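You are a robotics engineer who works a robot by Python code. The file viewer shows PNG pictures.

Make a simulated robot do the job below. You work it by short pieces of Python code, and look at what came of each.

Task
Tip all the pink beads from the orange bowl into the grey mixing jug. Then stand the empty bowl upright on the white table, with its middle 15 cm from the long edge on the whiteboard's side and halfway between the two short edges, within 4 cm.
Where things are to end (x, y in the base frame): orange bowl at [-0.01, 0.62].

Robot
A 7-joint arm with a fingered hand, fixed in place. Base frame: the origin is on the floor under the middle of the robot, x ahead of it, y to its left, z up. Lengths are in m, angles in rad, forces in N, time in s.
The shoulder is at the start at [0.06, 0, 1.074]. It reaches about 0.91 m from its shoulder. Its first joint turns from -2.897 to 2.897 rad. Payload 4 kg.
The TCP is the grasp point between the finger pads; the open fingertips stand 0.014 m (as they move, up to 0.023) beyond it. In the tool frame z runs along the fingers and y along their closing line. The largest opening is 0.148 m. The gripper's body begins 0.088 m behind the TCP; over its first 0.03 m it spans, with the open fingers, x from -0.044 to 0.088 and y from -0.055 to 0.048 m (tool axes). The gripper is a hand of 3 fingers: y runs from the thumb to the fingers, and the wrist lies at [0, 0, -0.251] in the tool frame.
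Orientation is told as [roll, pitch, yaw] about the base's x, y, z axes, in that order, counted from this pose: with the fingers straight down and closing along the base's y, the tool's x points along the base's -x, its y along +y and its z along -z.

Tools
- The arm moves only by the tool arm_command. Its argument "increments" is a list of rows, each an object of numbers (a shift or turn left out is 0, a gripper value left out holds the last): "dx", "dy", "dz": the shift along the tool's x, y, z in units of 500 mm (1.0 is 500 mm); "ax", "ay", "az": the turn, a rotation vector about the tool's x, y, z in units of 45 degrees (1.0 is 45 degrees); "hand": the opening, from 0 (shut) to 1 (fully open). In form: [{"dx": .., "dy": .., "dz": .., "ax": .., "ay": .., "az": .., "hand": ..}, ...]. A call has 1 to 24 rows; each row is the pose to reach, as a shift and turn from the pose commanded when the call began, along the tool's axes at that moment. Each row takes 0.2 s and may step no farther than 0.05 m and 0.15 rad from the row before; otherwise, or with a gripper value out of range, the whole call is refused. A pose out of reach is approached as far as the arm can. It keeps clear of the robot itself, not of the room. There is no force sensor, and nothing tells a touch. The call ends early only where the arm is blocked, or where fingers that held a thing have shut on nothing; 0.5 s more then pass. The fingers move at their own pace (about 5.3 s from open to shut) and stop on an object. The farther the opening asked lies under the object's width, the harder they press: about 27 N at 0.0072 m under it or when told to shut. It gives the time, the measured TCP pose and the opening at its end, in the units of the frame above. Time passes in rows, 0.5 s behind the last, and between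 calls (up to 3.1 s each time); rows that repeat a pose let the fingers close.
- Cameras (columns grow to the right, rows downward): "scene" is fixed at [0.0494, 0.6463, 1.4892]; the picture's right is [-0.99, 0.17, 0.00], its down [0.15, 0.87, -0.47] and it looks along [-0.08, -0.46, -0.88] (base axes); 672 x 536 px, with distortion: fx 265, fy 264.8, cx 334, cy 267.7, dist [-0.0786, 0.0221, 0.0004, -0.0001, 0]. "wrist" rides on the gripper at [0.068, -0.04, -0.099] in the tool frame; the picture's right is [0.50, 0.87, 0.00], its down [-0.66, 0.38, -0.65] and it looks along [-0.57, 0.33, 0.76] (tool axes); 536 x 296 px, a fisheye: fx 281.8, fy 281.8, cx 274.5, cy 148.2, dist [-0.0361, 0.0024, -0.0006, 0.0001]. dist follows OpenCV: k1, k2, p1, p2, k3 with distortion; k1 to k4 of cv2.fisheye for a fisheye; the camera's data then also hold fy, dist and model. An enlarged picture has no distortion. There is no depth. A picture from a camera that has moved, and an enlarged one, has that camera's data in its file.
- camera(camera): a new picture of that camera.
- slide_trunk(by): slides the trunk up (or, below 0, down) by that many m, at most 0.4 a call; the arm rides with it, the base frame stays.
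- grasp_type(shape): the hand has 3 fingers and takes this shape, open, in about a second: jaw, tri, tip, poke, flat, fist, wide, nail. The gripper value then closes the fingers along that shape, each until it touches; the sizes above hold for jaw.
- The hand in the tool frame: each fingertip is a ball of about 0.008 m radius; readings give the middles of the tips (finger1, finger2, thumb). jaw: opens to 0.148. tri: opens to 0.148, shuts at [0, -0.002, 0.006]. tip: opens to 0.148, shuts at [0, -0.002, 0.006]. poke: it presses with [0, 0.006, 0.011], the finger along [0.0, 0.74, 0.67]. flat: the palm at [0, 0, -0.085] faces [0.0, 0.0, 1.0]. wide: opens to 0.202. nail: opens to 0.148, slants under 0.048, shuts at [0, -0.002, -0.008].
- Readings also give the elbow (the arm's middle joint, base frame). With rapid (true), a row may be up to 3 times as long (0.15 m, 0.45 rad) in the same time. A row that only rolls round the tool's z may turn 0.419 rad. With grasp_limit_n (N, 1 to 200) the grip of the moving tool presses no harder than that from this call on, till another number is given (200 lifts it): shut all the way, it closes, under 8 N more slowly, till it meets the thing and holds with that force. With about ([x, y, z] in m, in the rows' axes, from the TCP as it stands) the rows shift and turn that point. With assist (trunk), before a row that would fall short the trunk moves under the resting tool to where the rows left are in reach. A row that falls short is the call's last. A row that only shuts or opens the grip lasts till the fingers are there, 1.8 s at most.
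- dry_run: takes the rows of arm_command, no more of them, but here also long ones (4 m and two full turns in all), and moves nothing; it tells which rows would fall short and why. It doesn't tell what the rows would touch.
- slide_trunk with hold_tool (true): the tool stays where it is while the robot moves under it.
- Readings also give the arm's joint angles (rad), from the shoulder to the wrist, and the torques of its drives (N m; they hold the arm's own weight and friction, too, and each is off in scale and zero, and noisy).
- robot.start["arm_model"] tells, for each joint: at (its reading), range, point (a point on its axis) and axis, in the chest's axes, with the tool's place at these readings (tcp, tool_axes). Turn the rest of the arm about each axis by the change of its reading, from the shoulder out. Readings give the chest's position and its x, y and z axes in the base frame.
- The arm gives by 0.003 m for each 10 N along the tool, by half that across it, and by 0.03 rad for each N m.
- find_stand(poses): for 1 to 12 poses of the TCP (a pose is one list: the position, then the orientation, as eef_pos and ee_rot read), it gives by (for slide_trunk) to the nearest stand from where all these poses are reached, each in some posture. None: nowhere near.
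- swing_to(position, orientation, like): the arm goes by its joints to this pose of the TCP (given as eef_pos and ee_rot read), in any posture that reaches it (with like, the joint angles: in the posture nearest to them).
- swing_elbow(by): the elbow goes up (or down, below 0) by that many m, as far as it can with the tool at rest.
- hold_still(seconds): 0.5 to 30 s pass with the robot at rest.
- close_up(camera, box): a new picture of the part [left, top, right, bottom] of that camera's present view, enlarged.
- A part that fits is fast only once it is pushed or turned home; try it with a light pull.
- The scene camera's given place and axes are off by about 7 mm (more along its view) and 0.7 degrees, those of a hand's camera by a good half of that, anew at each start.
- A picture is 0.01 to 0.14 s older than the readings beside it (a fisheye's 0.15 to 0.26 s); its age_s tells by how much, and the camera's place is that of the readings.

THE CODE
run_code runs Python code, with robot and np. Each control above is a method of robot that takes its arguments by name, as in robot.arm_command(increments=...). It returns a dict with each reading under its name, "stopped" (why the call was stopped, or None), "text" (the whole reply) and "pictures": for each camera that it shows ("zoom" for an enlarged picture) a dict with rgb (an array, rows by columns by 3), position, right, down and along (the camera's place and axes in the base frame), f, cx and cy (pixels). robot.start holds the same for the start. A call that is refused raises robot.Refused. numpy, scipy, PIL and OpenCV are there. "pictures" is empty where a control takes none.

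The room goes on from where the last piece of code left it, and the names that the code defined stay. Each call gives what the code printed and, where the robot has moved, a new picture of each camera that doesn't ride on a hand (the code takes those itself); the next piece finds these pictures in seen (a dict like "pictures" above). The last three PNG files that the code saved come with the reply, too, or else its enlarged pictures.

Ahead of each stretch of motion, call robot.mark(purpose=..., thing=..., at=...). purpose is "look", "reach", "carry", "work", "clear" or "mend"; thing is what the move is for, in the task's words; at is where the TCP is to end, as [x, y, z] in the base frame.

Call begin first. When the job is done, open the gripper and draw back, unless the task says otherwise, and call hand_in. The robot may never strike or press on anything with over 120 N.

Request:
begin()

```text
The code runs in /workdir/runs/start0.
t: 0.0
eef_pos: [-0.0988, 0.3828, 1.1959]
ee_rot: [-0.001, -0.001, 0.002]
opening: 0.1478
shape: jaw
fingertips: [[0.0707, 0.0416, 0.0057], [-0.0716, 0.0415, 0.0066], [0.0002, -0.0816, 0.0064]]
joint angles: [-1.475, 0.195, 0.595, 1.37, -0.108, 1.607, 0.487]
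joint torques: [0.32, -9.84, 0.6, -5.94, 0.11, 0.07, 0.04]
elbow: [0.0487, 0.0971, 1.3997]
trunk travel left (down, up): [-0.509, 0.081]
chest position: [0.0005, 0.0014, 1.0743]
chest axes: [[1.0, 0.0, 0.0001], [0.0, 1.0, -0.0002], [-0.0001, 0.0002, 1.0]]
at 0 s; pictures: scene
```

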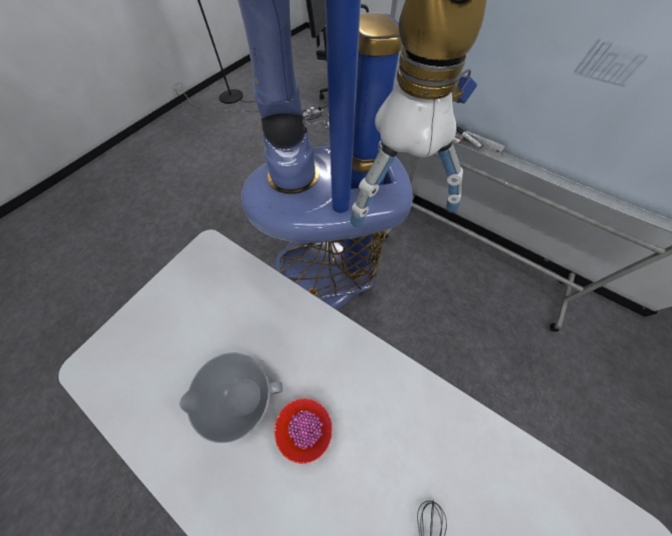

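```python
print(robot.start.keys())
print(robot.start['arm_model'])
print(robot.start['text'])
for k,v in robot.start['pictures'].items():
    print(k,{a:b for a,b in v.items() if a!='rgb'})
z=robot.close_up(camera='scene',box=[160,330,360,490])
print({a:b for a,b in z['pictures']['zoom'].items() if a!='rgb'}, z['pictures']['zoom']['rgb'].shape)
w=robot.camera(camera='wrist')
print({a:b for a,b in w['pictures']['wrist'].items() if a!='rgb'})
from PIL import Image
Image.fromarray(z['pictures']['zoom']['rgb']).save('z.png')
Image.fromarray(w['pictures']['wrist']['rgb']).resize((1072,592)).save('w.png')
```

```text
dict_keys(['stopped', 'text', 't', 'eef_pos', 'ee_rot', 'opening', 'shape', 'fingertips', 'joint angles', 'joint torques', 'elbow', 'trunk travel left (down, up)', 'chest position', 'chest axes', 'pictures', 'arm_model'])
{'at': [-1.47463, 0.19635, 0.59463, 1.37096, -0.10891, 1.60675, 0.48642], 'range': [[-2.86234, 2.86234], [-1.46608, 2.05949], [-2.56563, 2.56563], [0.03491, 2.56563], [-2.86234, 2.86234], [-2.00713, 2.00713], [-3.00197, 3.00197]], 'point': [[0.0601, -0.0001, -0.1617], [0.0601, -0.0002, 0.0002], [0.062, 0.0194, 0.0992], [0.0489, 0.0966, 0.3244], [0.0048, 0.1888, 0.3645], [-0.0978, 0.3831, 0.3725], [-0.0979, 0.3831, 0.3025]], 'axis': [[-0.0001, 0.0002, -1.0], [-0.9954, 0.0959, 0.0001], [0.0188, 0.194, 0.9808], [-0.8772, -0.4675, 0.1093], [-0.4665, 0.8838, 0.0366], [-0.8844, -0.4668, 0.0006], [-0.0008, 0.0002, -1.0]], 'slides': [False, False, False, False, False, False, False], 'tcp': [-0.098, 0.3832, 0.1218], 'tool_axes': [[-1.0, 0.0007, 0.0008], [0.0007, 1.0, 0.0002], [-0.0008, 0.0002, -1.0]]}
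t: 0.0
eef_pos: [-0.0988, 0.3828, 1.1959]
ee_rot: [-0.001, -0.001, 0.002]
opening: 0.1478
shape: jaw
fingertips: [[0.0707, 0.0416, 0.0057], [-0.0716, 0.0415, 0.0066], [0.0002, -0.0816, 0.0064]]
joint angles: [-1.475, 0.195, 0.595, 1.37, -0.108, 1.607, 0.487]
joint torques: [0.32, -9.84, 0.6, -5.94, 0.11, 0.07, 0.04]
elbow: [0.0487, 0.0971, 1.3997]
trunk travel left (down, up): [-0.509, 0.081]
chest position: [0.0005, 0.0014, 1.0743]
chest axes: [[1.0, 0.0, 0.0001], [0.0, 1.0, -0.0002], [-0.0001, 0.0002, 1.0]]
scene {'position': array([0.0494, 0.6463, 1.4892]), 'right': array([-0.9855,  0.1695,  0.    ]), 'down': array([ 0.1499,  0.8715, -0.4669]), 'along': array([-0.0791, -0.4602, -0.8843]), 'f': 265.0, 'cx': 334.0, 'cy': 267.7, 'fy': 264.8, 'dist': array([-0.0786,  0.0221,  0.0004, -0.0001,  0.    ]), 'model': 'radial', 'age_s': 0.093}
wrist {'position': array([-0.1673,  0.344 ,  1.295 ]), 'right': array([-0.4999,  0.866 , -0.0026]), 'down': array([0.655 , 0.3801, 0.6531]), 'along': array([ 0.5666,  0.3248, -0.7573]), 'f': 281.8, 'cx': 274.5, 'cy': 148.2, 'fy': 281.8, 'dist': array([-0.0361,  0.0024, -0.0006,  0.0001]), 'model': 'fisheye', 'age_s': 0.222}
{'position': array([0.0494, 0.6463, 1.4892]), 'right': array([-0.9855,  0.1695,  0.    ]), 'down': array([ 0.1499,  0.8715, -0.4669]), 'along': array([-0.0791, -0.4602, -0.8843]), 'f': 814.6, 'cx': 579.7, 'cy': -192.7, 'age_s': 0.093} (538, 672, 3)
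{'position': array([-0.1673,  0.344 ,  1.295 ]), 'right': array([-0.4999,  0.866 , -0.0026]), 'down': array([0.655 , 0.3801, 0.6531]), 'along': array([ 0.5666,  0.3248, -0.7573]), 'f': 281.8, 'cx': 274.5, 'cy': 148.2, 'fy': 281.8, 'dist': array([-0.0361,  0.0024, -0.0006,  0.0001]), 'model': 'fisheye', 'age_s': 0.222}
at 0 s; pictures: z.png, w.png
```

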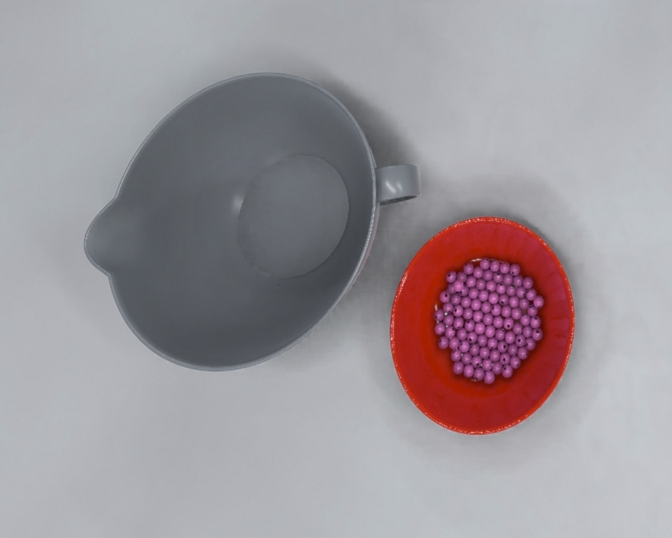

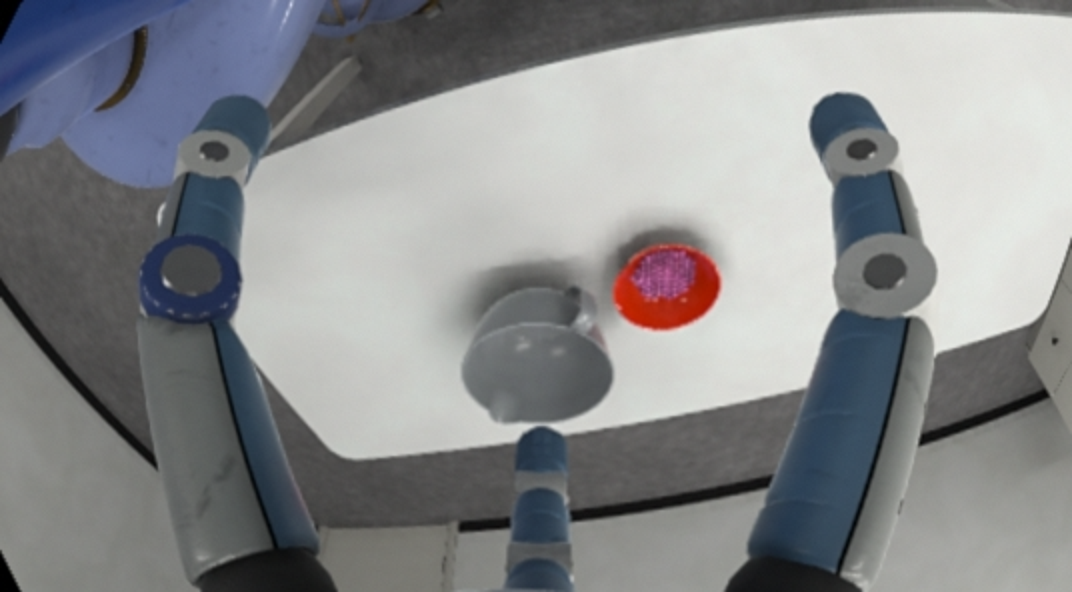

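```python
import cv2, pickle
from scipy.spatial.transform import Rotation as Rot
from scipy.optimize import least_squares
def ray(p,u,v):
    u=np.atleast_1d(np.array(u,float)); v=np.atleast_1d(np.array(v,float))
    K=np.array([[p['f'],0,p['cx']],[0,p.get('fy',p['f']),p['cy']],[0,0,1]])
    pts=np.stack([u,v],-1)[:,None,:]
    if p.get('model')=='fisheye': n=cv2.fisheye.undistortPoints(pts,K,np.array(p['dist']))[:,0]
    elif p.get('model')=='radial': n=cv2.undistortPointsIter(pts,K,np.array(p['dist']),None,None,(3,100,1e-9))[:,0]
    else: n=np.stack([(u-K[0,2])/K[0,0],(v-K[1,2])/K[1,1]],-1)
    d=n[:,:1]*p['right']+n[:,1:]*p['down']+p['along']
    return d/np.linalg.norm(d,axis=1,keepdims=True)
def proj(p,X):
    X=np.atleast_2d(np.array(X,float))-p['position']
    c=np.stack([X@p['right'],X@p['down'],X@p['along']],-1)
    K=np.array([[p['f'],0,p['cx']],[0,p.get('fy',p['f']),p['cy']],[0,0,1]])
    if p.get('model')=='fisheye': return cv2.fisheye.projectPoints(c[:,None],np.zeros(3),np.zeros(3),K,np.array(p['dist']))[0][:,0]
    return cv2.projectPoints(c[:,None],np.zeros(3),np.zeros(3),K,np.array(p.get('dist',np.zeros(5))))[0][:,0]
def onz(p,u,v,z):
    d=ray(p,u,v); return p['position']+d*((z-p['position'][2])/d[:,2:])
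def tri(obs):
    A=np.zeros((3,3));b=np.zeros(3)
    for p,u,v in obs:
        d=ray(p,u,v)[0];M=np.eye(3)-np.outer(d,d);A+=M;b+=M@p['position']
    X=np.linalg.solve(A,b)
    return X,[np.linalg.norm(np.cross(X-p['position'],ray(p,u,v)[0])) for p,u,v in obs]
def zoom(cam,box,name=None):
    p=robot.close_up(camera=cam,box=box)['pictures']['zoom']
    if name: Image.fromarray(p['rgb']).save(name)
    return p
S0=robot.start['pictures']['scene'];W0=w['pictures']['wrist'];Z0=z['pictures']['zoom']
ZB=zoom('scene',[262,388,346,472],'zb.png')
ZW=zoom('wrist',[220,100,380,220],'zw.png')
ZWB=zoom('wrist',[295,108,372,175],'zwb.png')
```

```text
at 0 s; pictures: zb.png, zw.png, zwb.png
```

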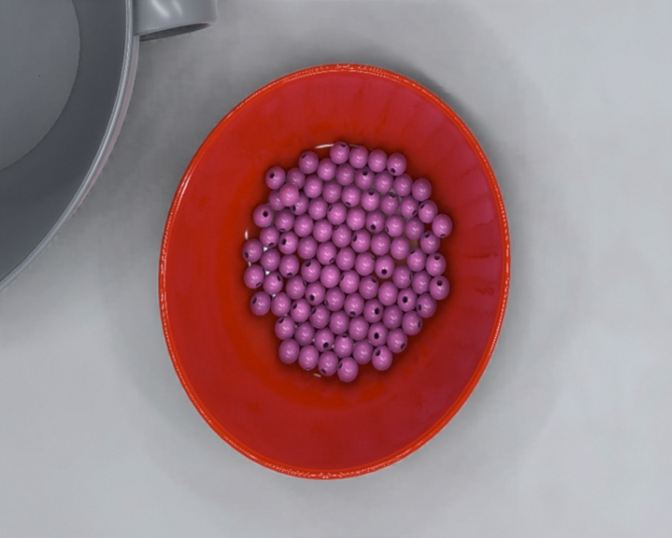

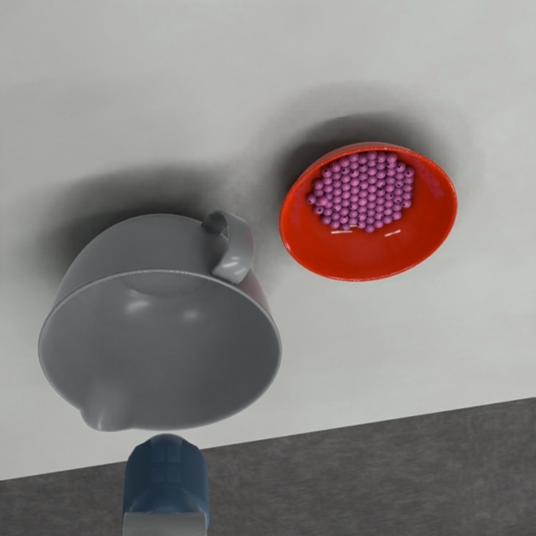

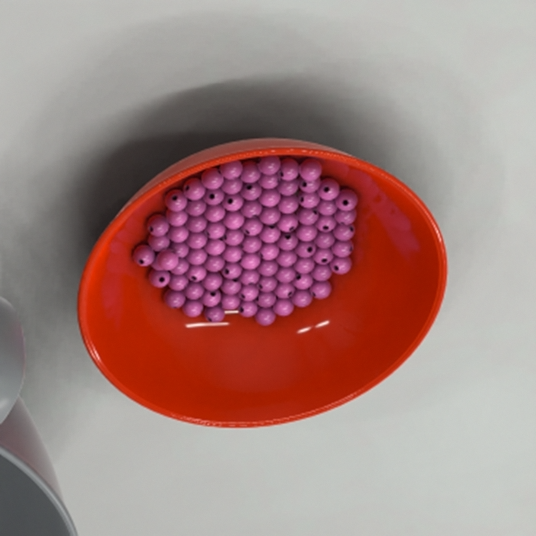

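```python
def redcont(p):
    a=p['rgb'].astype(int)
    m=((a[...,0]-a[...,1]>60)).astype(np.uint8)
    m=cv2.morphologyEx(m,cv2.MORPH_CLOSE,np.ones((5,5)))
    cs,_=cv2.findContours(m,cv2.RETR_EXTERNAL,cv2.CHAIN_APPROX_NONE)
    return max(cs,key=cv2.contourArea)[:,0].astype(float)
c1=redcont(ZB);c2=redcont(ZWB)
c2r=c2[~((c2[:,1]<215)&(c2[:,0]<370))]
def fitc(obs,x0):
    def res(x):
        return np.concatenate([np.linalg.norm(onz(p,c[:,0],c[:,1],x[2])[:,:2]-x[:2],axis=1)-x[3] for p,c in obs])
    r=least_squares(res,x0,loss='soft_l1',f_scale=0.001);return r.x,np.std(r.fun)
print('bowl',fitc([(ZB,c1),(ZWB,c2r)],[0.15,0.7,0.8,0.07]))
j1=np.array([[265,72],[300,78],[335,97],[360,127],[375,165],[378,205],[368,247],[348,290],[318,327],[280,354],[230,370],[190,367],[150,348],[122,317],[109,282],[120,183],[137,148],[165,114],[200,89],[232,76]],float)
j2=np.array([[39,350],[45,322],[65,298],[100,279],[150,269],[200,274],[240,290],[268,315],[282,350],[275,378],[252,403],[215,422],[175,430],[70,404],[48,380]],float)
print('jug',fitc([(Z0,j1),(ZW,j2)],[0.3,0.6,0.9,0.1]))
print('spout',tri([(Z0,84,243),(ZW,100,430)]))
print('bead',tri([(ZB,347,370),(ZWB,266,316)]),tri([(ZB,276,177),(ZWB,143,256)]),tri([(ZB,288,194),(ZWB,166,260)]))
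print('corner',tri([(S0,59,376),(W0,171,229)]))
for zz in (0.72,0.74,0.76):
    print(zz,onz(S0,[211,59,188,671,400],[230,376,535,531,350],zz), onz(W0,[171,300,400,140,300,450],[229,215,194,77,25,7],zz))
```

```text
bowl (array([0.12988791, 0.68612679, 0.78412092, 0.06775864]), np.float64(0.0029993810076933292))
jug (array([0.27973991, 0.58857308, 0.85396009, 0.09256886]), np.float64(0.0018384101088357934))
spout (array([0.38834616, 0.59076962, 0.85117675]), [np.float64(0.0011560382588727163), np.float64(0.0011560382588726163)])
bead (array([0.14241956, 0.71451495, 0.76390332]), [np.float64(0.01544149664123551), np.float64(0.015441496641235746)]) (array([0.1554385 , 0.65325284, 0.75600511]), [np.float64(0.0037246998489220678), np.float64(0.00372469984892217)]) (array([0.15076449, 0.66003593, 0.75920758]), [np.float64(0.003708381597687738), np.float64(0.003708381597687816)])
corner (array([0.81696326, 0.45024544, 0.72699302]), [np.float64(0.010361307488325948), np.float64(0.010361307488325786)])
0.72 [[ 0.3931257   0.01824556  0.72      ]
 [ 0.81393062  0.45743231  0.72      ]
 [ 0.41762016  0.85803501  0.72      ]
 [-0.64408537  1.02304523  0.72      ]
 [-0.1597656   0.53934383  0.72      ]] [[ 0.84376212  0.4450613   0.72      ]
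 [ 0.4848855   0.82152258  0.72      ]
 [ 0.22611629  1.07215057  0.72      ]
 [ 0.22895595  0.19250647  0.72      ]
 [-0.0550776   0.46795905  0.72      ]
 [-0.30569323  0.72405181  0.72      ]]
0.74 [[ 0.38418847  0.03457563  0.74      ]
 [ 0.79405203  0.46234306  0.74      ]
 [ 0.40804605  0.85252968  0.74      ]
 [-0.62605402  1.01324947  0.74      ]
 [-0.15432707  0.5421248   0.74      ]] [[ 0.80859474  0.44154613  0.74      ]
 [ 0.46220079  0.8049131   0.74      ]
 [ 0.21243225  1.04682359  0.74      ]
 [ 0.21517314  0.19777581  0.74      ]
 [-0.05898099  0.46364743  0.74      ]
 [-0.30087955  0.71083262  0.74      ]]
0.76 [[ 0.37525125  0.0509057   0.76      ]
 [ 0.77417344  0.46725382  0.76      ]
 [ 0.39847194  0.84702435  0.76      ]
 [-0.60802268  1.0034537   0.76      ]
 [-0.14888855  0.54490578  0.76      ]] [[ 0.77342736  0.43803095  0.76      ]
 [ 0.43951608  0.78830362  0.76      ]
 [ 0.1987482   1.02149661  0.76      ]
 [ 0.20139032  0.20304515  0.76      ]
 [-0.06288438  0.45933581  0.76      ]
 [-0.29606587  0.69761343  0.76      ]]
at 0 s; pictures: none, as the robot has not moved
```

```python
ZH=zoom('scene',[335,90,485,240],'zh.png')
ZF1=zoom('wrist',[380,30,490,200],'zf1.png')
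ZF2=zoom('wrist',[50,30,160,200],'zf2.png')
R0=np.diag([-1.,1,-1])
def R_of(rpy): return Rot.from_euler('xyz',rpy).as_matrix()@R0
def rpy_of(R): return Rot.from_matrix(R@R0.T).as_euler('xyz')
for lean in (0,5,8,10,12,15):
    R=Rot.from_rotvec(np.radians(lean)*np.array([0.995,-0.1,0])).as_matrix()@R_of([0,0,-0.2])
    try:
        r=robot.find_stand(poses=[[0.13,0.686,0.775]+list(rpy_of(R))]); print(lean,R[:,2].round(2),r['text'])
    except Exception as e: print(e)
```

```text
0 [ 0.  0. -1.] by: None
5 [ 0.01  0.09 -1.  ] by: None
8 [ 0.01  0.14 -0.99] by: None
10 [ 0.02  0.17 -0.98] by: None
12 [ 0.02  0.21 -0.98] by: None
15 [ 0.03  0.26 -0.97] by: 0.0
at 0 s; pictures: scene, zh.png, zf1.png, zf2.png
```

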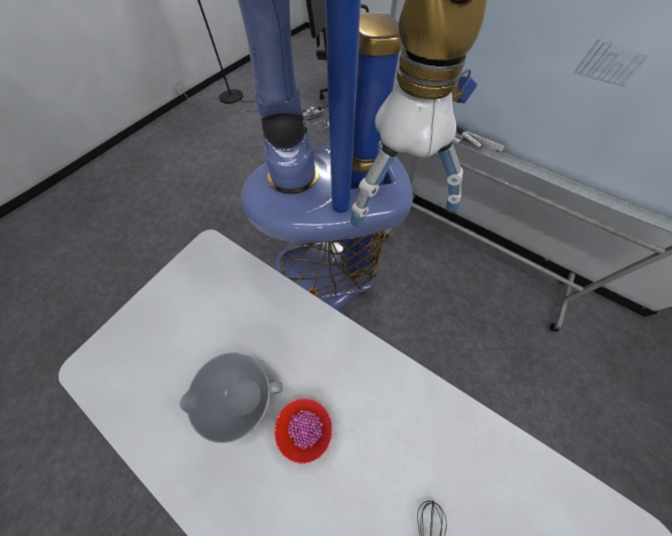

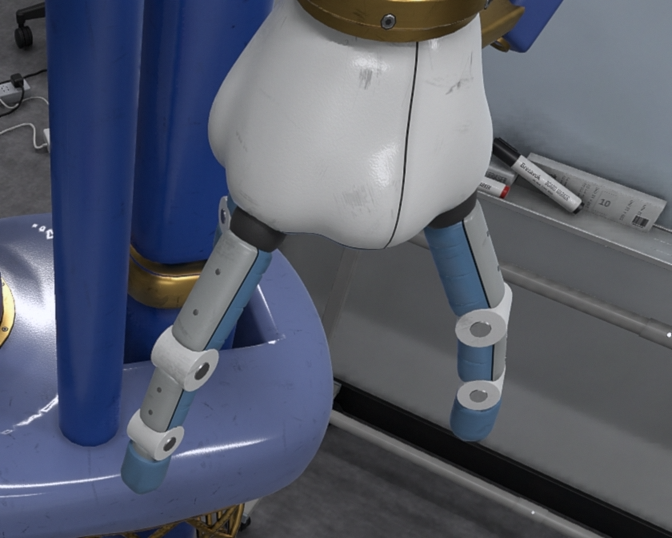

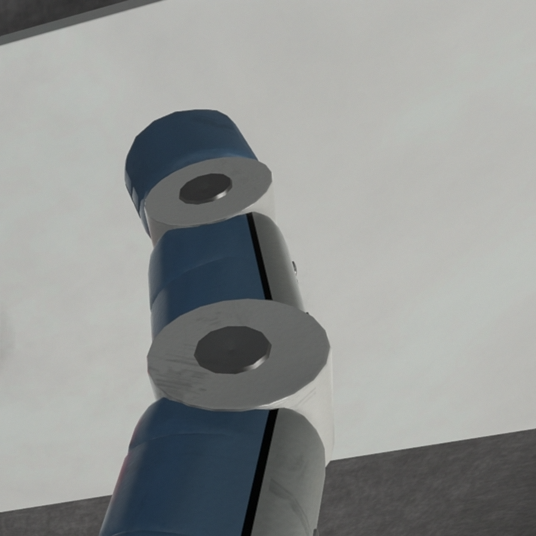

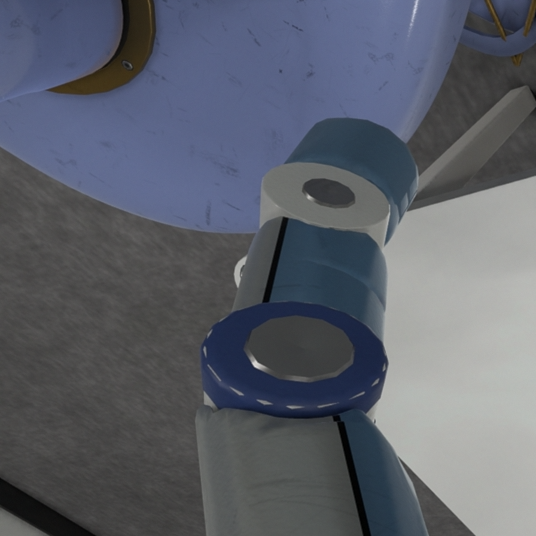

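```python
st=robot.start
P_s=np.array(st['eef_pos']);R_s=R_of(st['ee_rot'])
def onplane(p,u,v,X0,n):
    d=ray(p,u,v)[0];return p['position']+d*((X0-p['position'])@n/(d@n))
def fing(p,u,v,ang,off):
    e=np.array([np.cos(ang),np.sin(ang),0]);n=np.array([-np.sin(ang),np.cos(ang),0])
    s=np.sign((R_s.T@(p['position']-P_s))@n)
    X=R_s.T@(onplane(p,u,v,P_s+R_s@n*off*s,R_s@n)-P_s)
    return round(X@e,4),round(X[2],4)
a1=np.radians(30)
print('f1 wrist: dip',fing(ZF1,205,188,a1,0.009),'pip',fing(ZF1,233,349,a1,0.01),'tip',fing(ZF1,183,165,a1,0))
print('f1 scene: dip',fing(ZH,478,395,a1,0.009),'pip',fing(ZH,480,329,a1,0.01),'tip',fing(ZH,472,422,a1,0),'base',fing(ZH,452,212,a1,0))
print('th wrist: dip',fing(ZF2,328,192,-np.pi/2,0.009),'pip',fing(ZF2,298,348,-np.pi/2,0.011))
tips=P_s+np.array(st['fingertips'])@R_s.T
print(proj(ZH,tips),proj(ZF1,tips[0]),proj(ZF2,tips[2]),proj(ZW,tips[1]))
AM=st['arm_model']
def fk(q,chest=np.array(st['chest position']),allp=False):
    R=np.eye(3);t=np.zeros(3);pts=[]
    for i in range(7):
        p=np.array(AM['point'][i]);a=np.array(AM['axis'][i]);a/=np.linalg.norm(a)
        pts.append(R@p+t+chest)
        Ri=Rot.from_rotvec(a*(q[i]-AM['at'][i])).as_matrix()
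        t=R@(p-Ri@p)+t;R=R@Ri
    P=R@np.array(AM['tcp'])+t+chest;Rt=R@np.array(AM['tool_axes']).T
    return (P,Rt,np.array(pts)) if allp else (P,Rt)
for q4 in (0.035,0.1,0.2,0.3,0.4,0.5,0.7):
    q=np.array(AM['at']);q[3]=q4;_,_,pp=fk(q,allp=True);print(q4,np.linalg.norm(pp[5]-pp[1]))
```

```text
f1 wrist: dip (np.float64(0.0697), np.float64(-0.0174)) pip (np.float64(0.059), np.float64(-0.047)) tip (np.float64(0.0747), np.float64(0.0035))
f1 scene: dip (np.float64(0.0719), np.float64(-0.0204)) pip (np.float64(0.0599), np.float64(-0.0521)) tip (np.float64(0.0776), np.float64(0.0031)) base (np.float64(0.0344), np.float64(-0.0879))
th wrist: dip (np.float64(0.0726), np.float64(-0.0196)) pip (np.float64(0.0612), np.float64(-0.0489))
[[479.64636597 429.8417975 ]
 [156.96035243 476.21130187]
 [245.53481293 256.43790243]] [[225.11419674 141.33728336]] [[347.77482053 145.7389335 ]] [[176.99064703 480.2475145 ]]
0.035 0.661120231424335
0.1 0.6627700058926017
0.2 0.6639414300146648
0.3 0.6634539908443244
0.4 0.661308908149634
0.5 0.6575115498368469
0.7 0.6450021290410339
at 0 s; pictures: none, as the robot has not moved
```

```python
def adj(p,e):
    # e: rotation (camera axes), shift (camera axes)
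    B=np.stack([p['right'],p['down'],p['along']],1)
    B2=B@Rot.from_rotvec(e[:3]).as_matrix()
    q=dict(p);q['position']=p['position']+B@e[3:];q['right'],q['down'],q['along']=B2.T
    return q
def rdist(p,u,v,X):
    d=ray(p,u,v)[0];r=X-p['position'];return r-d*(r@d)
def circ(p,c,x): return np.linalg.norm(onz(p,c[:,0],c[:,1],x[2])[:,:2]-x[:2],axis=1)-x[3]
pairs=[((Z0,84,243),(ZW,100,430),0.003),((ZB,276,177),(ZWB,143,256),0.0007),((ZB,288,194),(ZWB,166,260),0.0007),((S0,59,376),(W0,171,229),0.008)]
def res(x):
    es,ew,b,j=x[:6],x[6:12],x[12:16],x[16:20]
    r=[es[:3]/0.008,es[3:]/np.array([.005,.005,.008]),ew[:3]/0.005,ew[3:]/np.array([.003,.003,.005])]
    r+=[circ(adj(ZB,es),c1[::40],b)/0.0006,circ(adj(ZWB,ew),c2r[::30],b)/0.0008,circ(adj(Z0,es),j1,j)/0.001,circ(adj(ZW,ew),j2,j)/0.0012]
    for (p,u,v),(p2,u2,v2),s in pairs:
        pa,pb=adj(p,es),adj(p2,ew);n=np.cross(ray(pa,u,v)[0],ray(pb,u2,v2)[0]);r.append([(pa['position']-pb['position'])@n/np.linalg.norm(n)/s])
    r+=[rdist(adj(ZH,es),472,421,tips[0])/0.0015,rdist(adj(ZH,es),144,470,tips[1])/0.0015]
    r+=[rdist(adj(ZF1,ew),188,170,tips[0])/0.0015,rdist(adj(ZF2,ew),352,182,tips[2])/0.0015,rdist(adj(ZW,ew),166,475,tips[1])/0.0015]
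    return np.concatenate(r)
sol=least_squares(res,np.r_[np.zeros(12),0.13,0.686,0.784,0.068,0.28,0.589,0.854,0.093],x_scale=0.01)
np.set_printoptions(precision=4,suppress=True,linewidth=150)
print(sol.x[:6],sol.x[6:12],sol.x[12:16],sol.x[16:],sol.cost)
print(np.sqrt(np.diag(np.linalg.inv(sol.jac.T@sol.jac)))[12:])
es,ew=sol.x[:6],sol.x[6:12]
for (p,u,v),(p2,u2,v2),s in pairs: print(tri([(adj(p,es),u,v),(adj(p2,ew),u2,v2)]))
for zz in (0.82,0.84): print('handle',onz(adj(Z0,es),[417,420],[165,196],zz))
def rows_to(P0,R0_,poses,hand=None):
    out=[]
    for i,(P,R) in enumerate(poses):
        d=R0_.T@(np.array(P)-P0)/0.5;a=Rot.from_matrix(R0_.T@R).as_rotvec()/(np.pi/4)
        row=dict(dx=d[0],dy=d[1],dz=d[2],ax=a[0],ay=a[1],az=a[2]);row={k:float(v) for k,v in row.items()}
        if hand is not None: row['hand']=float(hand[i] if np.ndim(hand) else hand)
        out.append(row)
    return out
b=sol.x[12:16]
for lean in (6,8,10,12,14):
    R=Rot.from_rotvec(np.radians(lean)*np.array([0.995,-0.1,0])).as_matrix()@R_of([0,0,-0.15])
    P=b[:3]+R[:,2]*0.012
    print(lean,robot.dry_run(increments=rows_to(P_s,R_s,[(P-0.12*R[:,2],R),(P,R)]))['text'])
```

```text
[0.0026 0.0004 0.0102 0.0047 0.0017 0.0074] [-0.0013  0.0044  0.0013  0.002  -0.0024 -0.007 ] [0.1253 0.6818 0.7931 0.0661] [0.2699 0.5856 0.8628 0.0909] 13.065354790155732
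[0.0032 0.0037 0.0053 0.0008 0.0046 0.003  0.0046 0.0011]
(array([0.3746, 0.5875, 0.8622]), [np.float64(0.0009546930345068158), np.float64(0.0009546930345069234)])
(array([0.1485, 0.6508, 0.764 ]), [np.float64(0.00025868625777356437), np.float64(0.0002586862577735015)])
(array([0.144 , 0.6575, 0.7672]), [np.float64(0.00018897757529937734), np.float64(0.00018897757529939743)])
(array([0.7887, 0.4481, 0.7446]), [np.float64(0.0068908758983141855), np.float64(0.00689087589831426)])
handle [[0.158  0.5742 0.82  ]
 [0.1577 0.5955 0.82  ]]
handle [[0.1546 0.5763 0.84  ]
 [0.1542 0.597  0.84  ]]
6 every row is in reach
fingertips at the last pose, as now bent (base frame): [[0.062, 0.735, 0.78], [0.203, 0.714, 0.779], [0.114, 0.603, 0.767]]
8 every row is in reach
fingertips at the last pose, as now bent (base frame): [[0.062, 0.736, 0.782], [0.203, 0.714, 0.78], [0.114, 0.604, 0.764]]
10 every row is in reach
fingertips at the last pose, as now bent (base frame): [[0.062, 0.736, 0.783], [0.203, 0.714, 0.782], [0.114, 0.605, 0.761]]
12 every row is in reach
fingertips at the last pose, as now bent (base frame): [[0.062, 0.736, 0.785], [0.203, 0.715, 0.783], [0.114, 0.607, 0.758]]
14 every row is in reach
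fingertips at the last pose, as now bent (base frame): [[0.063, 0.736, 0.787], [0.203, 0.715, 0.785], [0.114, 0.608, 0.756]]
at 0 s; pictures: scene
```

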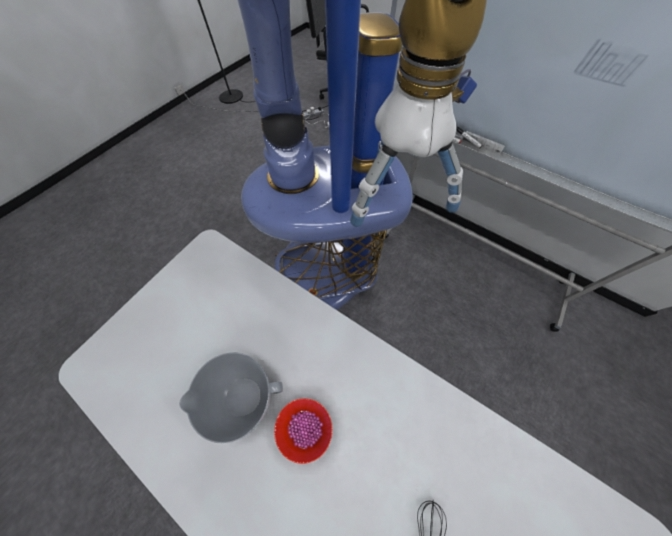

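```python
j=sol.x[16:20]
def Rv(v): return Rot.from_rotvec(v).as_matrix()
Rg=Rv(np.radians(9)*np.array([0.99,-0.14,0]))@R_of([0,0,-0.14])
Pg=b[:3]+Rg[:,2]*0.013
def pourpose(tilt,dyaw,lip,Pg,Rg,b,a0=np.radians(-38)):
    d0=np.array([np.cos(a0),np.sin(a0),0]);lip0=b[:3]+b[3]*d0
    M=Rv([0,0,dyaw])@Rv(np.cross([0,0,1],d0)*tilt)
    return lip+M@(Pg-lip0),M@Rg
for dy in (0,-15,-30):
    a=np.radians(-38+dy);d=np.array([np.cos(a),np.sin(a),0])
    ps=[(Pg-0.10*Rg[:,2],Rg),(Pg,Rg),(Pg+[0,0,0.05],Rg),(Pg+[0,-0.01,0.14],Rg)]
    for t,h in ((0,0.08),(30,0.06),(60,0.035),(80,0.03),(100,0.04),(110,0.06),(60,0.06),(0,0.09)):
        ps.append(pourpose(np.radians(t),np.radians(dy),j[:3]-0.025*d+[0,0,h],Pg,Rg,b))
    ps+=[(np.array([-0.01,0.62,0.9]),Rg),(np.array([-0.01,0.62,0.78]),Rg)]
    print(dy,robot.dry_run(increments=rows_to(P_s,R_s,ps))['text'])
```

```text
0 every row is in reach
fingertips at the last pose, as now bent (base frame): [[-0.074, 0.672, 0.781], [0.067, 0.652, 0.781], [-0.021, 0.542, 0.761]]
-15 every row is in reach
fingertips at the last pose, as now bent (base frame): [[-0.074, 0.672, 0.781], [0.067, 0.652, 0.781], [-0.021, 0.542, 0.761]]
-30 would fall short: row 5 (row 5: the arm is stretched; short by 0.006 m and 0.035 rad; another posture of the arm reaches the last pose; with assist the robot looks for a place from which the rows are in reach)
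fingertips at the last pose, as now bent (base frame): [[-0.074, 0.672, 0.781], [0.067, 0.652, 0.781], [-0.021, 0.542, 0.761]]
at 0 s; pictures: scene
```

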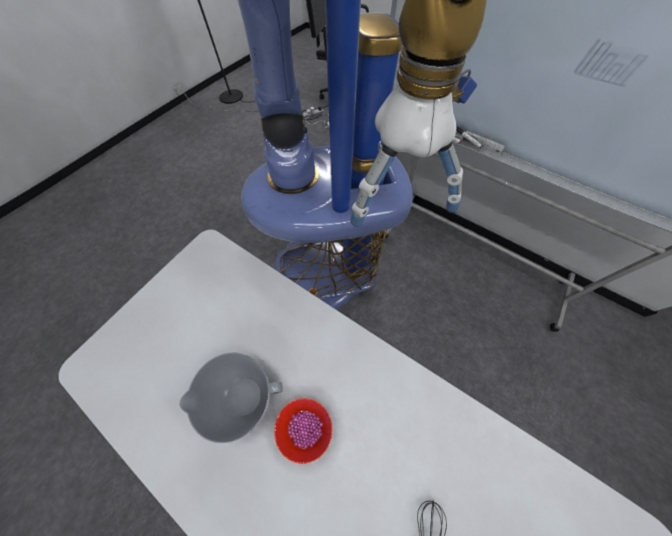

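```python
cmd={'P':P_s.copy(),'R':R_s.copy()}
def show(r):
    print({k:r[k] for k in ('stopped','t','eef_pos','ee_rot','opening','fingertips','joint angles','joint torques','elbow','chest position')})
def go(poses,hand=None,**kw):
    r=robot.arm_command(increments=rows_to(cmd['P'],cmd['R'],poses,hand),**kw)
    cmd['P'],cmd['R']=np.array(poses[-1][0]),poses[-1][1]
    show(r);print('err',np.array(r['eef_pos'])-cmd['P'],Rot.from_matrix(R_of(r['ee_rot'])@cmd['R'].T).as_rotvec())
    return r
def ease(n,a=0.25):
    t=np.linspace(0,1,2001);v=np.minimum(1,np.minimum(t,1-t)/a);s=np.cumsum(v);s=(s-s[0])/(s[-1]-s[0])
    return np.interp(np.arange(1,n+1)/n,t,s)
def bez(C,s):
    C=np.array(C,float)
    while len(C)>1: C=C[:-1]*(1-s)+C[1:]*s
    return C[0]
def slerp(A,B,s): return Rv(Rot.from_matrix(B@A.T).as_rotvec()*s)@A
Ppre=Pg-0.10*Rg[:,2]
poses=[(bez([P_s,Ppre+[-0.03,-0.05,0.13],Ppre],s),slerp(R_s,Rg,min(1,s*1.15))) for s in ease(20)]
print(np.linalg.norm(np.diff([P_s]+[p for p,_ in poses],axis=0),axis=1).max())
dr=robot.dry_run(increments=rows_to(P_s,R_s,poses))['text'];print(dr)
assert dr.startswith('every')
robot.mark(purpose='reach',thing='orange bowl',at=[float(x) for x in Pg])
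r=robot.grasp_type(shape='wide');show(r)
r1=go(poses,1.0)
W1=robot.camera(camera='wrist')['pictures']['wrist']
Image.fromarray(W1['rgb']).resize((1072,592)).save('w.png')
```

```text
0.041232440391618
every row is in reach
fingertips at the last pose, as now bent (base frame): [[0.06, 0.72, 0.88], [0.201, 0.7, 0.879], [0.113, 0.589, 0.86]]
{'stopped': None, 't': 0.9, 'eef_pos': [-0.0988, 0.3828, 1.1959], 'ee_rot': [-0.001, -0.001, 0.002], 'opening': 0.202, 'fingertips': [[0.0943, 0.0549, -0.0119], [-0.0948, 0.0549, -0.0117], [-0.0006, -0.1085, -0.0128]], 'joint angles': [-1.475, 0.197, 0.595, 1.37, -0.108, 1.607, 0.487], 'joint torques': [0.33, -9.87, 0.38, -6.0, 0.14, 0.06, 0.04], 'elbow': [0.0487, 0.0971, 1.3997], 'chest position': [0.0005, 0.0014, 1.0743]}
{'stopped': None, 't': 5.2, 'eef_pos': [0.1237, 0.6693, 0.8788], 'ee_rot': [0.16, 0.005, -0.145], 'opening': 0.2011, 'fingertips': [[0.0959, 0.0553, -0.0125], [-0.0963, 0.0559, -0.0124], [0.0006, -0.1081, -0.013]], 'joint angles': [-1.339, 1.11, 0.36, 0.817, -0.367, 1.101, 0.195], 'joint torques': [0.62, -22.09, 1.3, -5.73, 0.07, -0.16, 0.07], 'elbow': [0.1211, 0.309, 1.1943], 'chest position': [0.0006, 0.0015, 1.0743]}
err [ 0.0003  0.001  -0.0002] [ 0.0036  0.0046 -0.005 ]
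at 5 s; pictures: scene, w.png
```

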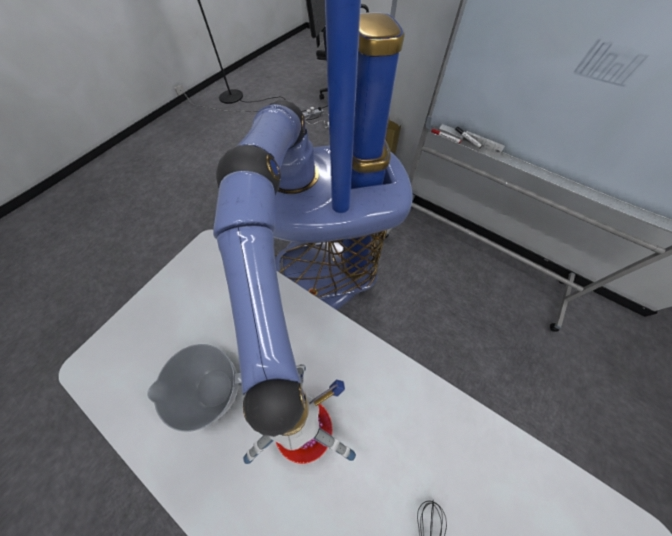

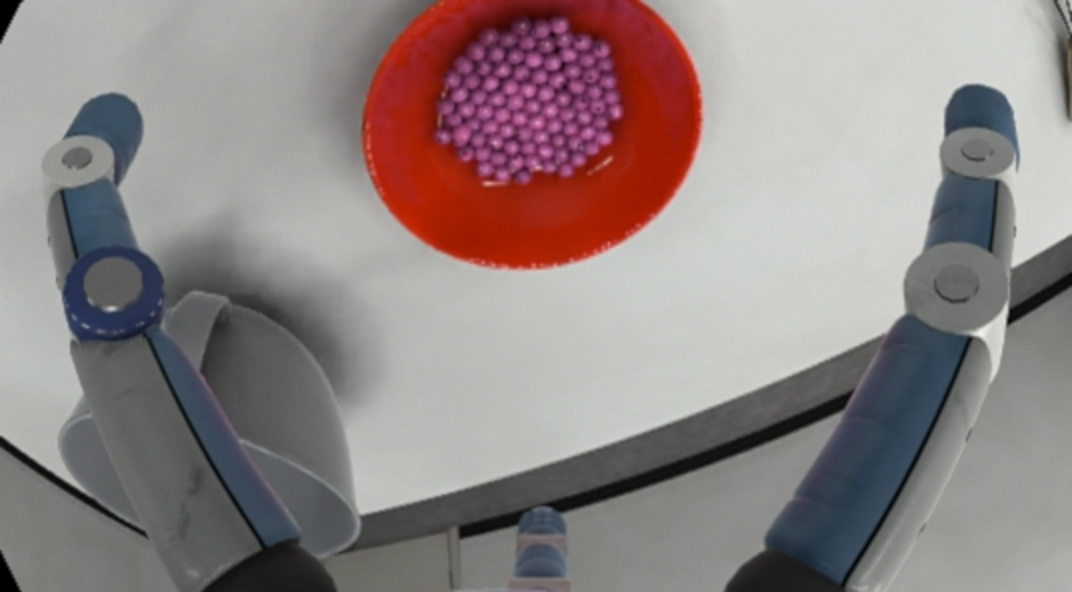

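```python
S1=seen['scene']
ZJ1=zoom('scene',[135,325,275,450],'zj.png')
ZS1=zoom('scene',[225,350,375,480],'zs.png')
ZW1=zoom('wrist',[170,0,365,145],'zw1.png')
# clearance of the wide fingertips from the jug's first place along the path just run
ft=np.array(r1['fingertips']);best=[]
for s in np.linspace(0,1,200):
    P=bez([P_s,Ppre+[-0.03,-0.05,0.13],Ppre],s);R=slerp(R_s,Rg,min(1,s*1.15));T=P+ft@R.T
    best.append(np.hypot(np.maximum(0,np.linalg.norm(T[:,:2]-j[:2],axis=1)-j[3]),T[:,2]-j[2])-0.009)
print(np.min(best,0))
```

```text
[0.1809 0.0447 0.0654]
at 5 s; pictures: zj.png, zs.png, zw1.png
```

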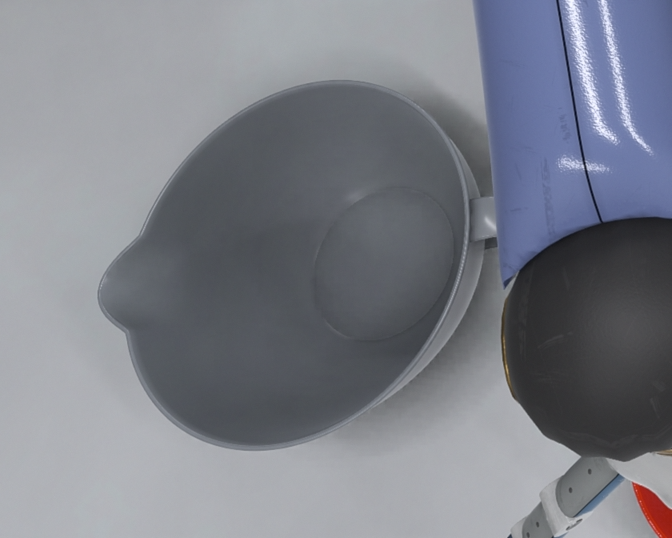

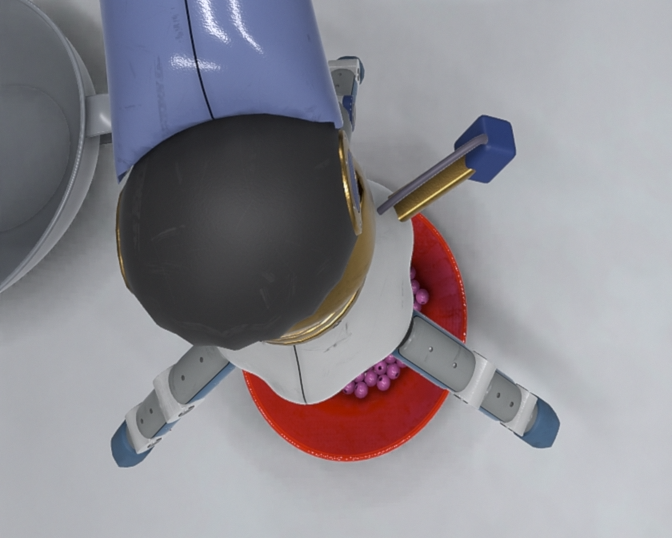

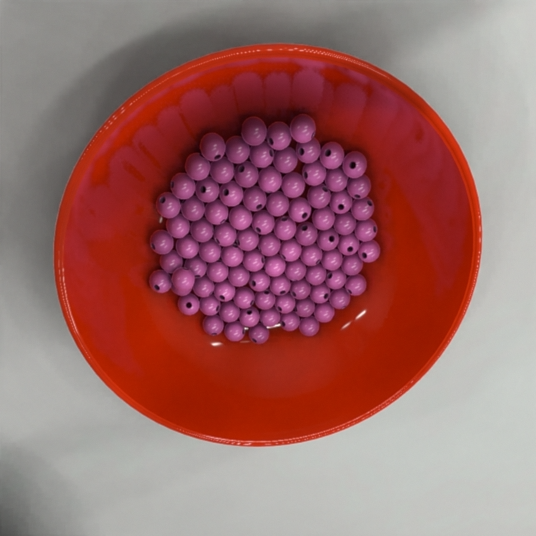

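```python
c3=redcont(ZW1)
j3=np.array([[340,80],[385,87],[425,110],[455,152],[470,205],[466,255],[448,310],[415,365],[375,404],[320,437],[260,450],[210,444],[165,416],[137,375],[127,338],[145,222],[170,175],[205,137],[250,105],[295,86]],float)
P1=np.array(r1['eef_pos']);R1=R_of(r1['ee_rot']);tips1=P1+np.array(r1['fingertips'])@R1.T
jw=np.array([[250,441],[290,455],[330,482],[355,510],[358,535],[335,553],[59,440],[65,465],[85,492],[75,415]],float)/2
beads=[[(ZB,276,177),(ZWB,143,256),(ZW1,160,281)],[(ZB,288,194),(ZWB,166,260),(ZW1,183,281)],[(ZB,347,370),(ZW1,355,164)],[(ZB,442,225),(ZW1,212,146)],[(ZB,260,303),(ZWB,266,316),(ZW1,259,334)],[(ZB,439,288),(ZW1,254,131)]][:5]
def E(p,es,ew): return adj(p,es if p['position'][2]>1.45 else ew)
def res2(x):
    es,ew,b,j=x[:6],x[6:12],x[12:16],x[16:20];jn=np.r_[x[20:22],j[2:]]
    r=[res(x[:20]),circ(adj(ZW1,ew),c3[::40],b)/0.0005,circ(adj(ZJ1,es),j3,jn)/0.001,circ(adj(W1,ew),jw,jn)/0.005]
    r+=[rdist(adj(ZS1,es),130,448,tips1[1])/0.002,rdist(adj(ZS1,es),541,428,tips1[0])/0.002]
    return np.concatenate(r)
sol2=least_squares(res2,np.r_[sol.x,0.34,0.55],x_scale=0.01)
x=sol2.x;print(x[:6],x[6:12],x[12:16],x[16:20],x[20:],sol2.cost)
print(np.sqrt(np.diag(np.linalg.inv(sol2.jac.T@sol2.jac)))[12:])
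es,ew,b=x[:6],x[6:12],x[12:16];jn=np.r_[x[20:22],x[18:20]]
for o in beads: print(tri([(E(p,es,ew),u,v) for p,u,v in o]))
print('wrist only',fitc([(adj(ZWB,ew),c2r),(adj(ZW1,ew),c3)],b))
# table height from the near edge seen by both cameras
for zz in (0.73,0.74,0.75,0.76):
    A=onz(adj(S0,es),[70,188],[396,535],zz)[:,:2];t=(A[1]-A[0])/np.linalg.norm(A[1]-A[0]);n=np.array([t[1],-t[0]])
    print(zz,(onz(adj(W1,ew),np.array([362,600,880])/2,np.array([514,457,341])/2,zz)[:,:2]-A[0])@n)
```

```text
[ 0.0014 -0.0076  0.0131  0.0057  0.0016  0.0038] [-0.0024 -0.0009  0.0045  0.0022 -0.0029 -0.0086] [0.1317 0.684  0.7867 0.0672] [0.2794 0.5865 0.8558 0.0928] [0.3553 0.554 ] 28.526108878802926
[0.0009 0.0008 0.0013 0.0002 0.0012 0.0009 0.0017 0.0003 0.0016 0.0011]
(array([0.1556, 0.6527, 0.7564]), [np.float64(0.00013832558268775378), np.float64(0.00020051725190482815), np.float64(7.405023493156092e-05)])
(array([0.151 , 0.6596, 0.7599]), [np.float64(0.00020386224749004348), np.float64(0.00021883492599240322), np.float64(0.0003409745525354222)])
(array([0.1382, 0.7405, 0.6368]), [np.float64(0.013229945152438428), np.float64(0.01322994515243838)])
(array([0.0965, 0.6679, 0.7686]), [np.float64(0.014165216006559499), np.float64(0.014165216006559168)])
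(array([0.1569, 0.6956, 0.7703]), [np.float64(0.00718572213395958), np.float64(0.011251376230660309), np.float64(0.005742835875967226)])
wrist only (array([0.1317, 0.684 , 0.7867, 0.0671]), np.float64(0.00015459199502652318))
0.73 [0.0152 0.0418 0.0393]
0.74 [0.0026 0.0281 0.0257]
0.75 [-0.01    0.0145  0.0122]
0.76 [-0.0226  0.0008 -0.0014]
at 5 s; pictures: none, as the robot has not moved
```

```python
def botfit(p,c,xy):
    r=least_squares(lambda x:circ(adj(p,es),np.array(c,float),[xy[0],xy[1],x[0],x[1]]),[0.74,0.04]);return r.x,np.std(r.fun)
f1=botfit(Z0,[[238,225],[255,177],[303,153],[338,170],[350,205],[333,252],[286,277],[250,260]],x[16:18])
f2=botfit(ZJ1,[[314,278],[340,215],[400,186],[440,203],[455,245],[430,310],[368,342],[328,325]],jn[:2]);print(f1,f2)
print('f1: dip',fing(adj(ZF1,ew),205,188,a1,0.009),'pip',fing(adj(ZF1,ew),233,349,a1,0.01))
Rg=Rv(np.radians(8.5)*np.array([0.99,-0.14,0]))@R_of([0,0,-0.14])
Pg=b[:3]+Rg[:,2]*0.0125-0.003*Rg[:,1]
print(Pg,Pg+np.array(st['fingertips'])@Rg.T)
a=np.radians(-38);d=np.array([np.cos(a),np.sin(a),0])
ps=[(Pg,Rg),(Pg+[0,0,0.05],Rg),(Pg+[0.02,-0.015,0.13],Rg)]
for t,h in ((0,0.08),(30,0.06),(60,0.035),(80,0.03),(100,0.04),(110,0.06),(60,0.06),(0,0.09)):
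    ps.append(pourpose(np.radians(t),0,jn[:3]-0.025*d+[0,0,h],Pg,Rg,b))
dr=robot.dry_run(increments=rows_to(cmd['P'],cmd['R'],ps))['text'];print(dr)
assert dr.startswith('every') and max(f1[0][0],f2[0][0])<0.748
Pa,Ra=cmd['P'].copy(),cmd['R'].copy()
ss=ease(8,0.4)
r2=go([(bez([Pa,Pg-0.04*Rg[:,2],Pg],s),slerp(Ra,Rg,s)) for s in ss],[1-0.13*s for s in ss])
W2=robot.camera(camera='wrist')['pictures']['wrist']
Image.fromarray(W2['rgb']).resize((1072,592)).save('w.png')
ZS2=zoom('scene',[240,365,370,485],'zs.png')
```

```text
(array([0.7454, 0.0453]), np.float64(0.0007456935371671034)) (array([0.7458, 0.0452]), np.float64(0.00046383293250533024))
f1: dip (np.float64(0.0779), np.float64(-0.0151)) pip (np.float64(0.0664), np.float64(-0.047))
[0.1316 0.6829 0.7739] [[0.0674 0.7344 0.7744]
 [0.2083 0.7145 0.7735]
 [0.1202 0.604  0.7555]]
every row is in reach
fingertips at the last pose, as now bent (base frame): [[0.196, 0.675, 0.953], [0.386, 0.648, 0.953], [0.268, 0.502, 0.929]]
{'stopped': None, 't': 7.3, 'eef_pos': [0.1323, 0.6823, 0.773], 'ee_rot': [0.151, 0.004, -0.141], 'opening': 0.1786, 'fingertips': [[0.0809, 0.0473, -0.0023], [-0.0815, 0.0466, -0.002], [0.0, -0.0963, -0.0041]], 'joint angles': [-1.367, 1.368, 0.339, 0.611, -0.375, 1.044, 0.152], 'joint torques': [0.47, -22.99, 0.86, -5.54, 0.08, -0.16, 0.08], 'elbow': [0.1172, 0.3302, 1.1062], 'chest position': [0.0006, 0.0014, 1.0743]}
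err [ 0.0007 -0.0006 -0.0009] [ 0.0032  0.0037 -0.001 ]
at 7 s; pictures: scene, w.png, zs.png
```

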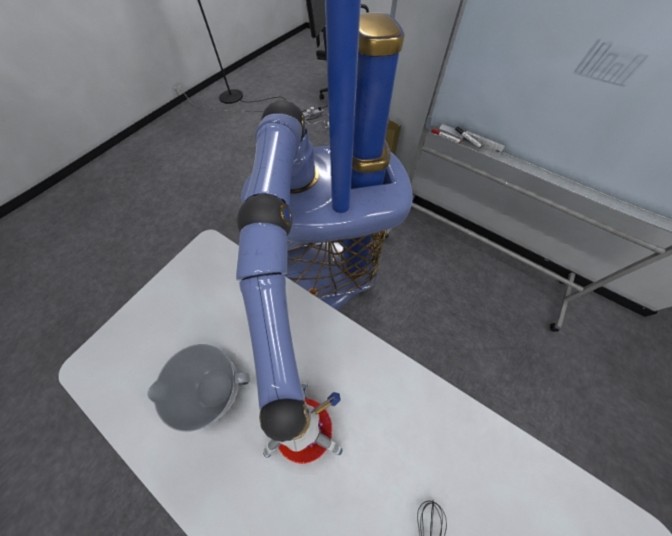

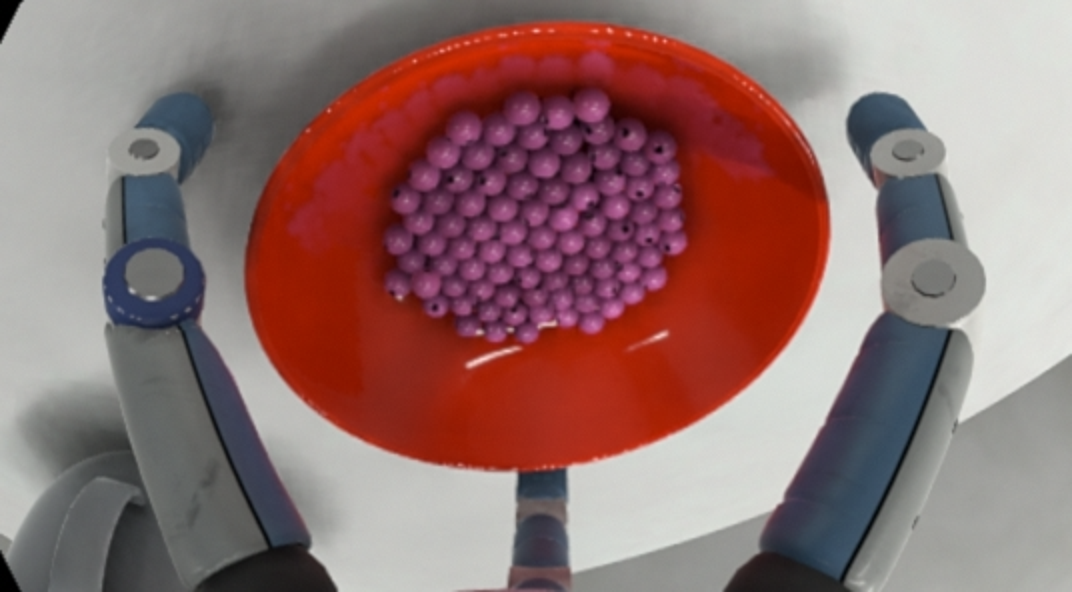

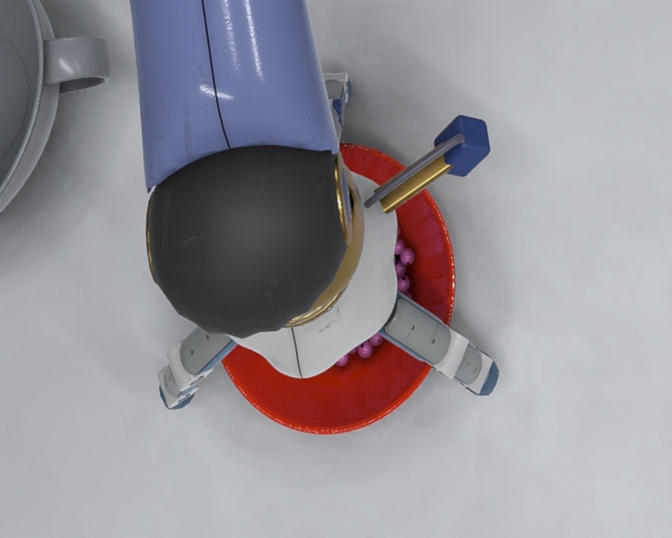

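```python
def rimfit(W,r,plot=None,x0=None):
    # bowl rim (known radius) in the tool frame, from a wrist picture
    p=adj(W,ew);c=redcont(W)[::4];c=c[(c[:,1]>1)&(c[:,1]<294)]
    P=np.array(r['eef_pos']);R=R_of(r['ee_rot'])
    D=ray(p,c[:,0],c[:,1])@R;o=R.T@(p['position']-P)
    def f(x):
        n=np.array([x[3],x[4],-1.]);n/=np.linalg.norm(n)
        X=o+D*(((x[:3]-o)@n)/(D@n))[:,None]
        return np.linalg.norm(X-x[:3],axis=1)-b[3]
    s=least_squares(f,[0,0.003,-0.013,0,0.15] if x0 is None else x0,loss='cauchy',f_scale=0.0005)
    n=np.array([s.x[3],s.x[4],-1.]);n/=np.linalg.norm(n)
    print('rim in tool',s.x,'world',P+R@s.x[:3],R@n,'res',np.median(np.abs(s.fun)))
    return s.x
q=rimfit(W2,r2)
assert np.linalg.norm(q[:2]-[0,0.003])<0.005 and q[2]<-0.008
r3=go([(Pg,Rg)],0.0,grasp_limit_n=15)
def look(name='w.png'):
    W=robot.camera(camera='wrist')['pictures']['wrist'];Image.fromarray(W['rgb']).resize((1072,592),Image.BICUBIC).save(name);return W
print(r3['text'])
W3=look();rimfit(W3,r3)
ZS3=zoom('scene',[240,365,370,485],'zs.png')
```

```text
rim in tool [ 0.0002  0.003  -0.014   0.005   0.1437] world [0.1322 0.6832 0.7873] [-0.0021 -0.0081  1.    ] res 0.0001472608458102237
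{'stopped': None, 't': 10.4, 'eef_pos': [0.1324, 0.6827, 0.7739], 'ee_rot': [0.146, 0.005, -0.143], 'opening': 0.1191, 'fingertips': [[0.056, 0.0333, 0.0054], [-0.0586, 0.0331, 0.0064], [0.0007, -0.0663, 0.0056]], 'joint angles': [-1.368, 1.372, 0.339, 0.602, -0.375, 1.056, 0.15], 'joint torques': [0.49, -21.58, 0.94, -5.43, 0.05, -0.43, 0.04], 'elbow': [0.1157, 0.332, 1.1086], 'chest position': [0.0005, 0.0013, 1.0743]}
err [ 0.0008 -0.0002  0.    ] [-0.0016  0.0053 -0.003 ]
t: 10.4
eef_pos: [0.1324, 0.6827, 0.7739]
ee_rot: [0.146, 0.005, -0.143]
opening: 0.1191
shape: wide
fingertips: [[0.056, 0.0333, 0.0054], [-0.0586, 0.0331, 0.0064], [0.0007, -0.0663, 0.0056]]
joint angles: [-1.368, 1.372, 0.339, 0.602, -0.375, 1.056, 0.15]
joint torques: [0.49, -21.58, 0.94, -5.43, 0.05, -0.43, 0.04]
elbow: [0.1157, 0.332, 1.1086]
joints allow a turn about the tool's z of: [2.967, -3.316]
trunk travel left (down, up): [-0.509, 0.081]
chest position: [0.0005, 0.0013, 1.0743]
chest axes: [[1.0, 0.0, 0.0001], [0.0, 1.0, -0.0001], [-0.0001, 0.0001, 1.0]]
rim in tool [-0.0014  0.0007 -0.0146 -0.001   0.1486] world [0.1336 0.681  0.7885] [0.0061 0.0007 1.    ] res 0.000164525240918742
at 10 s; pictures: scene, w.png, zs.png
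```

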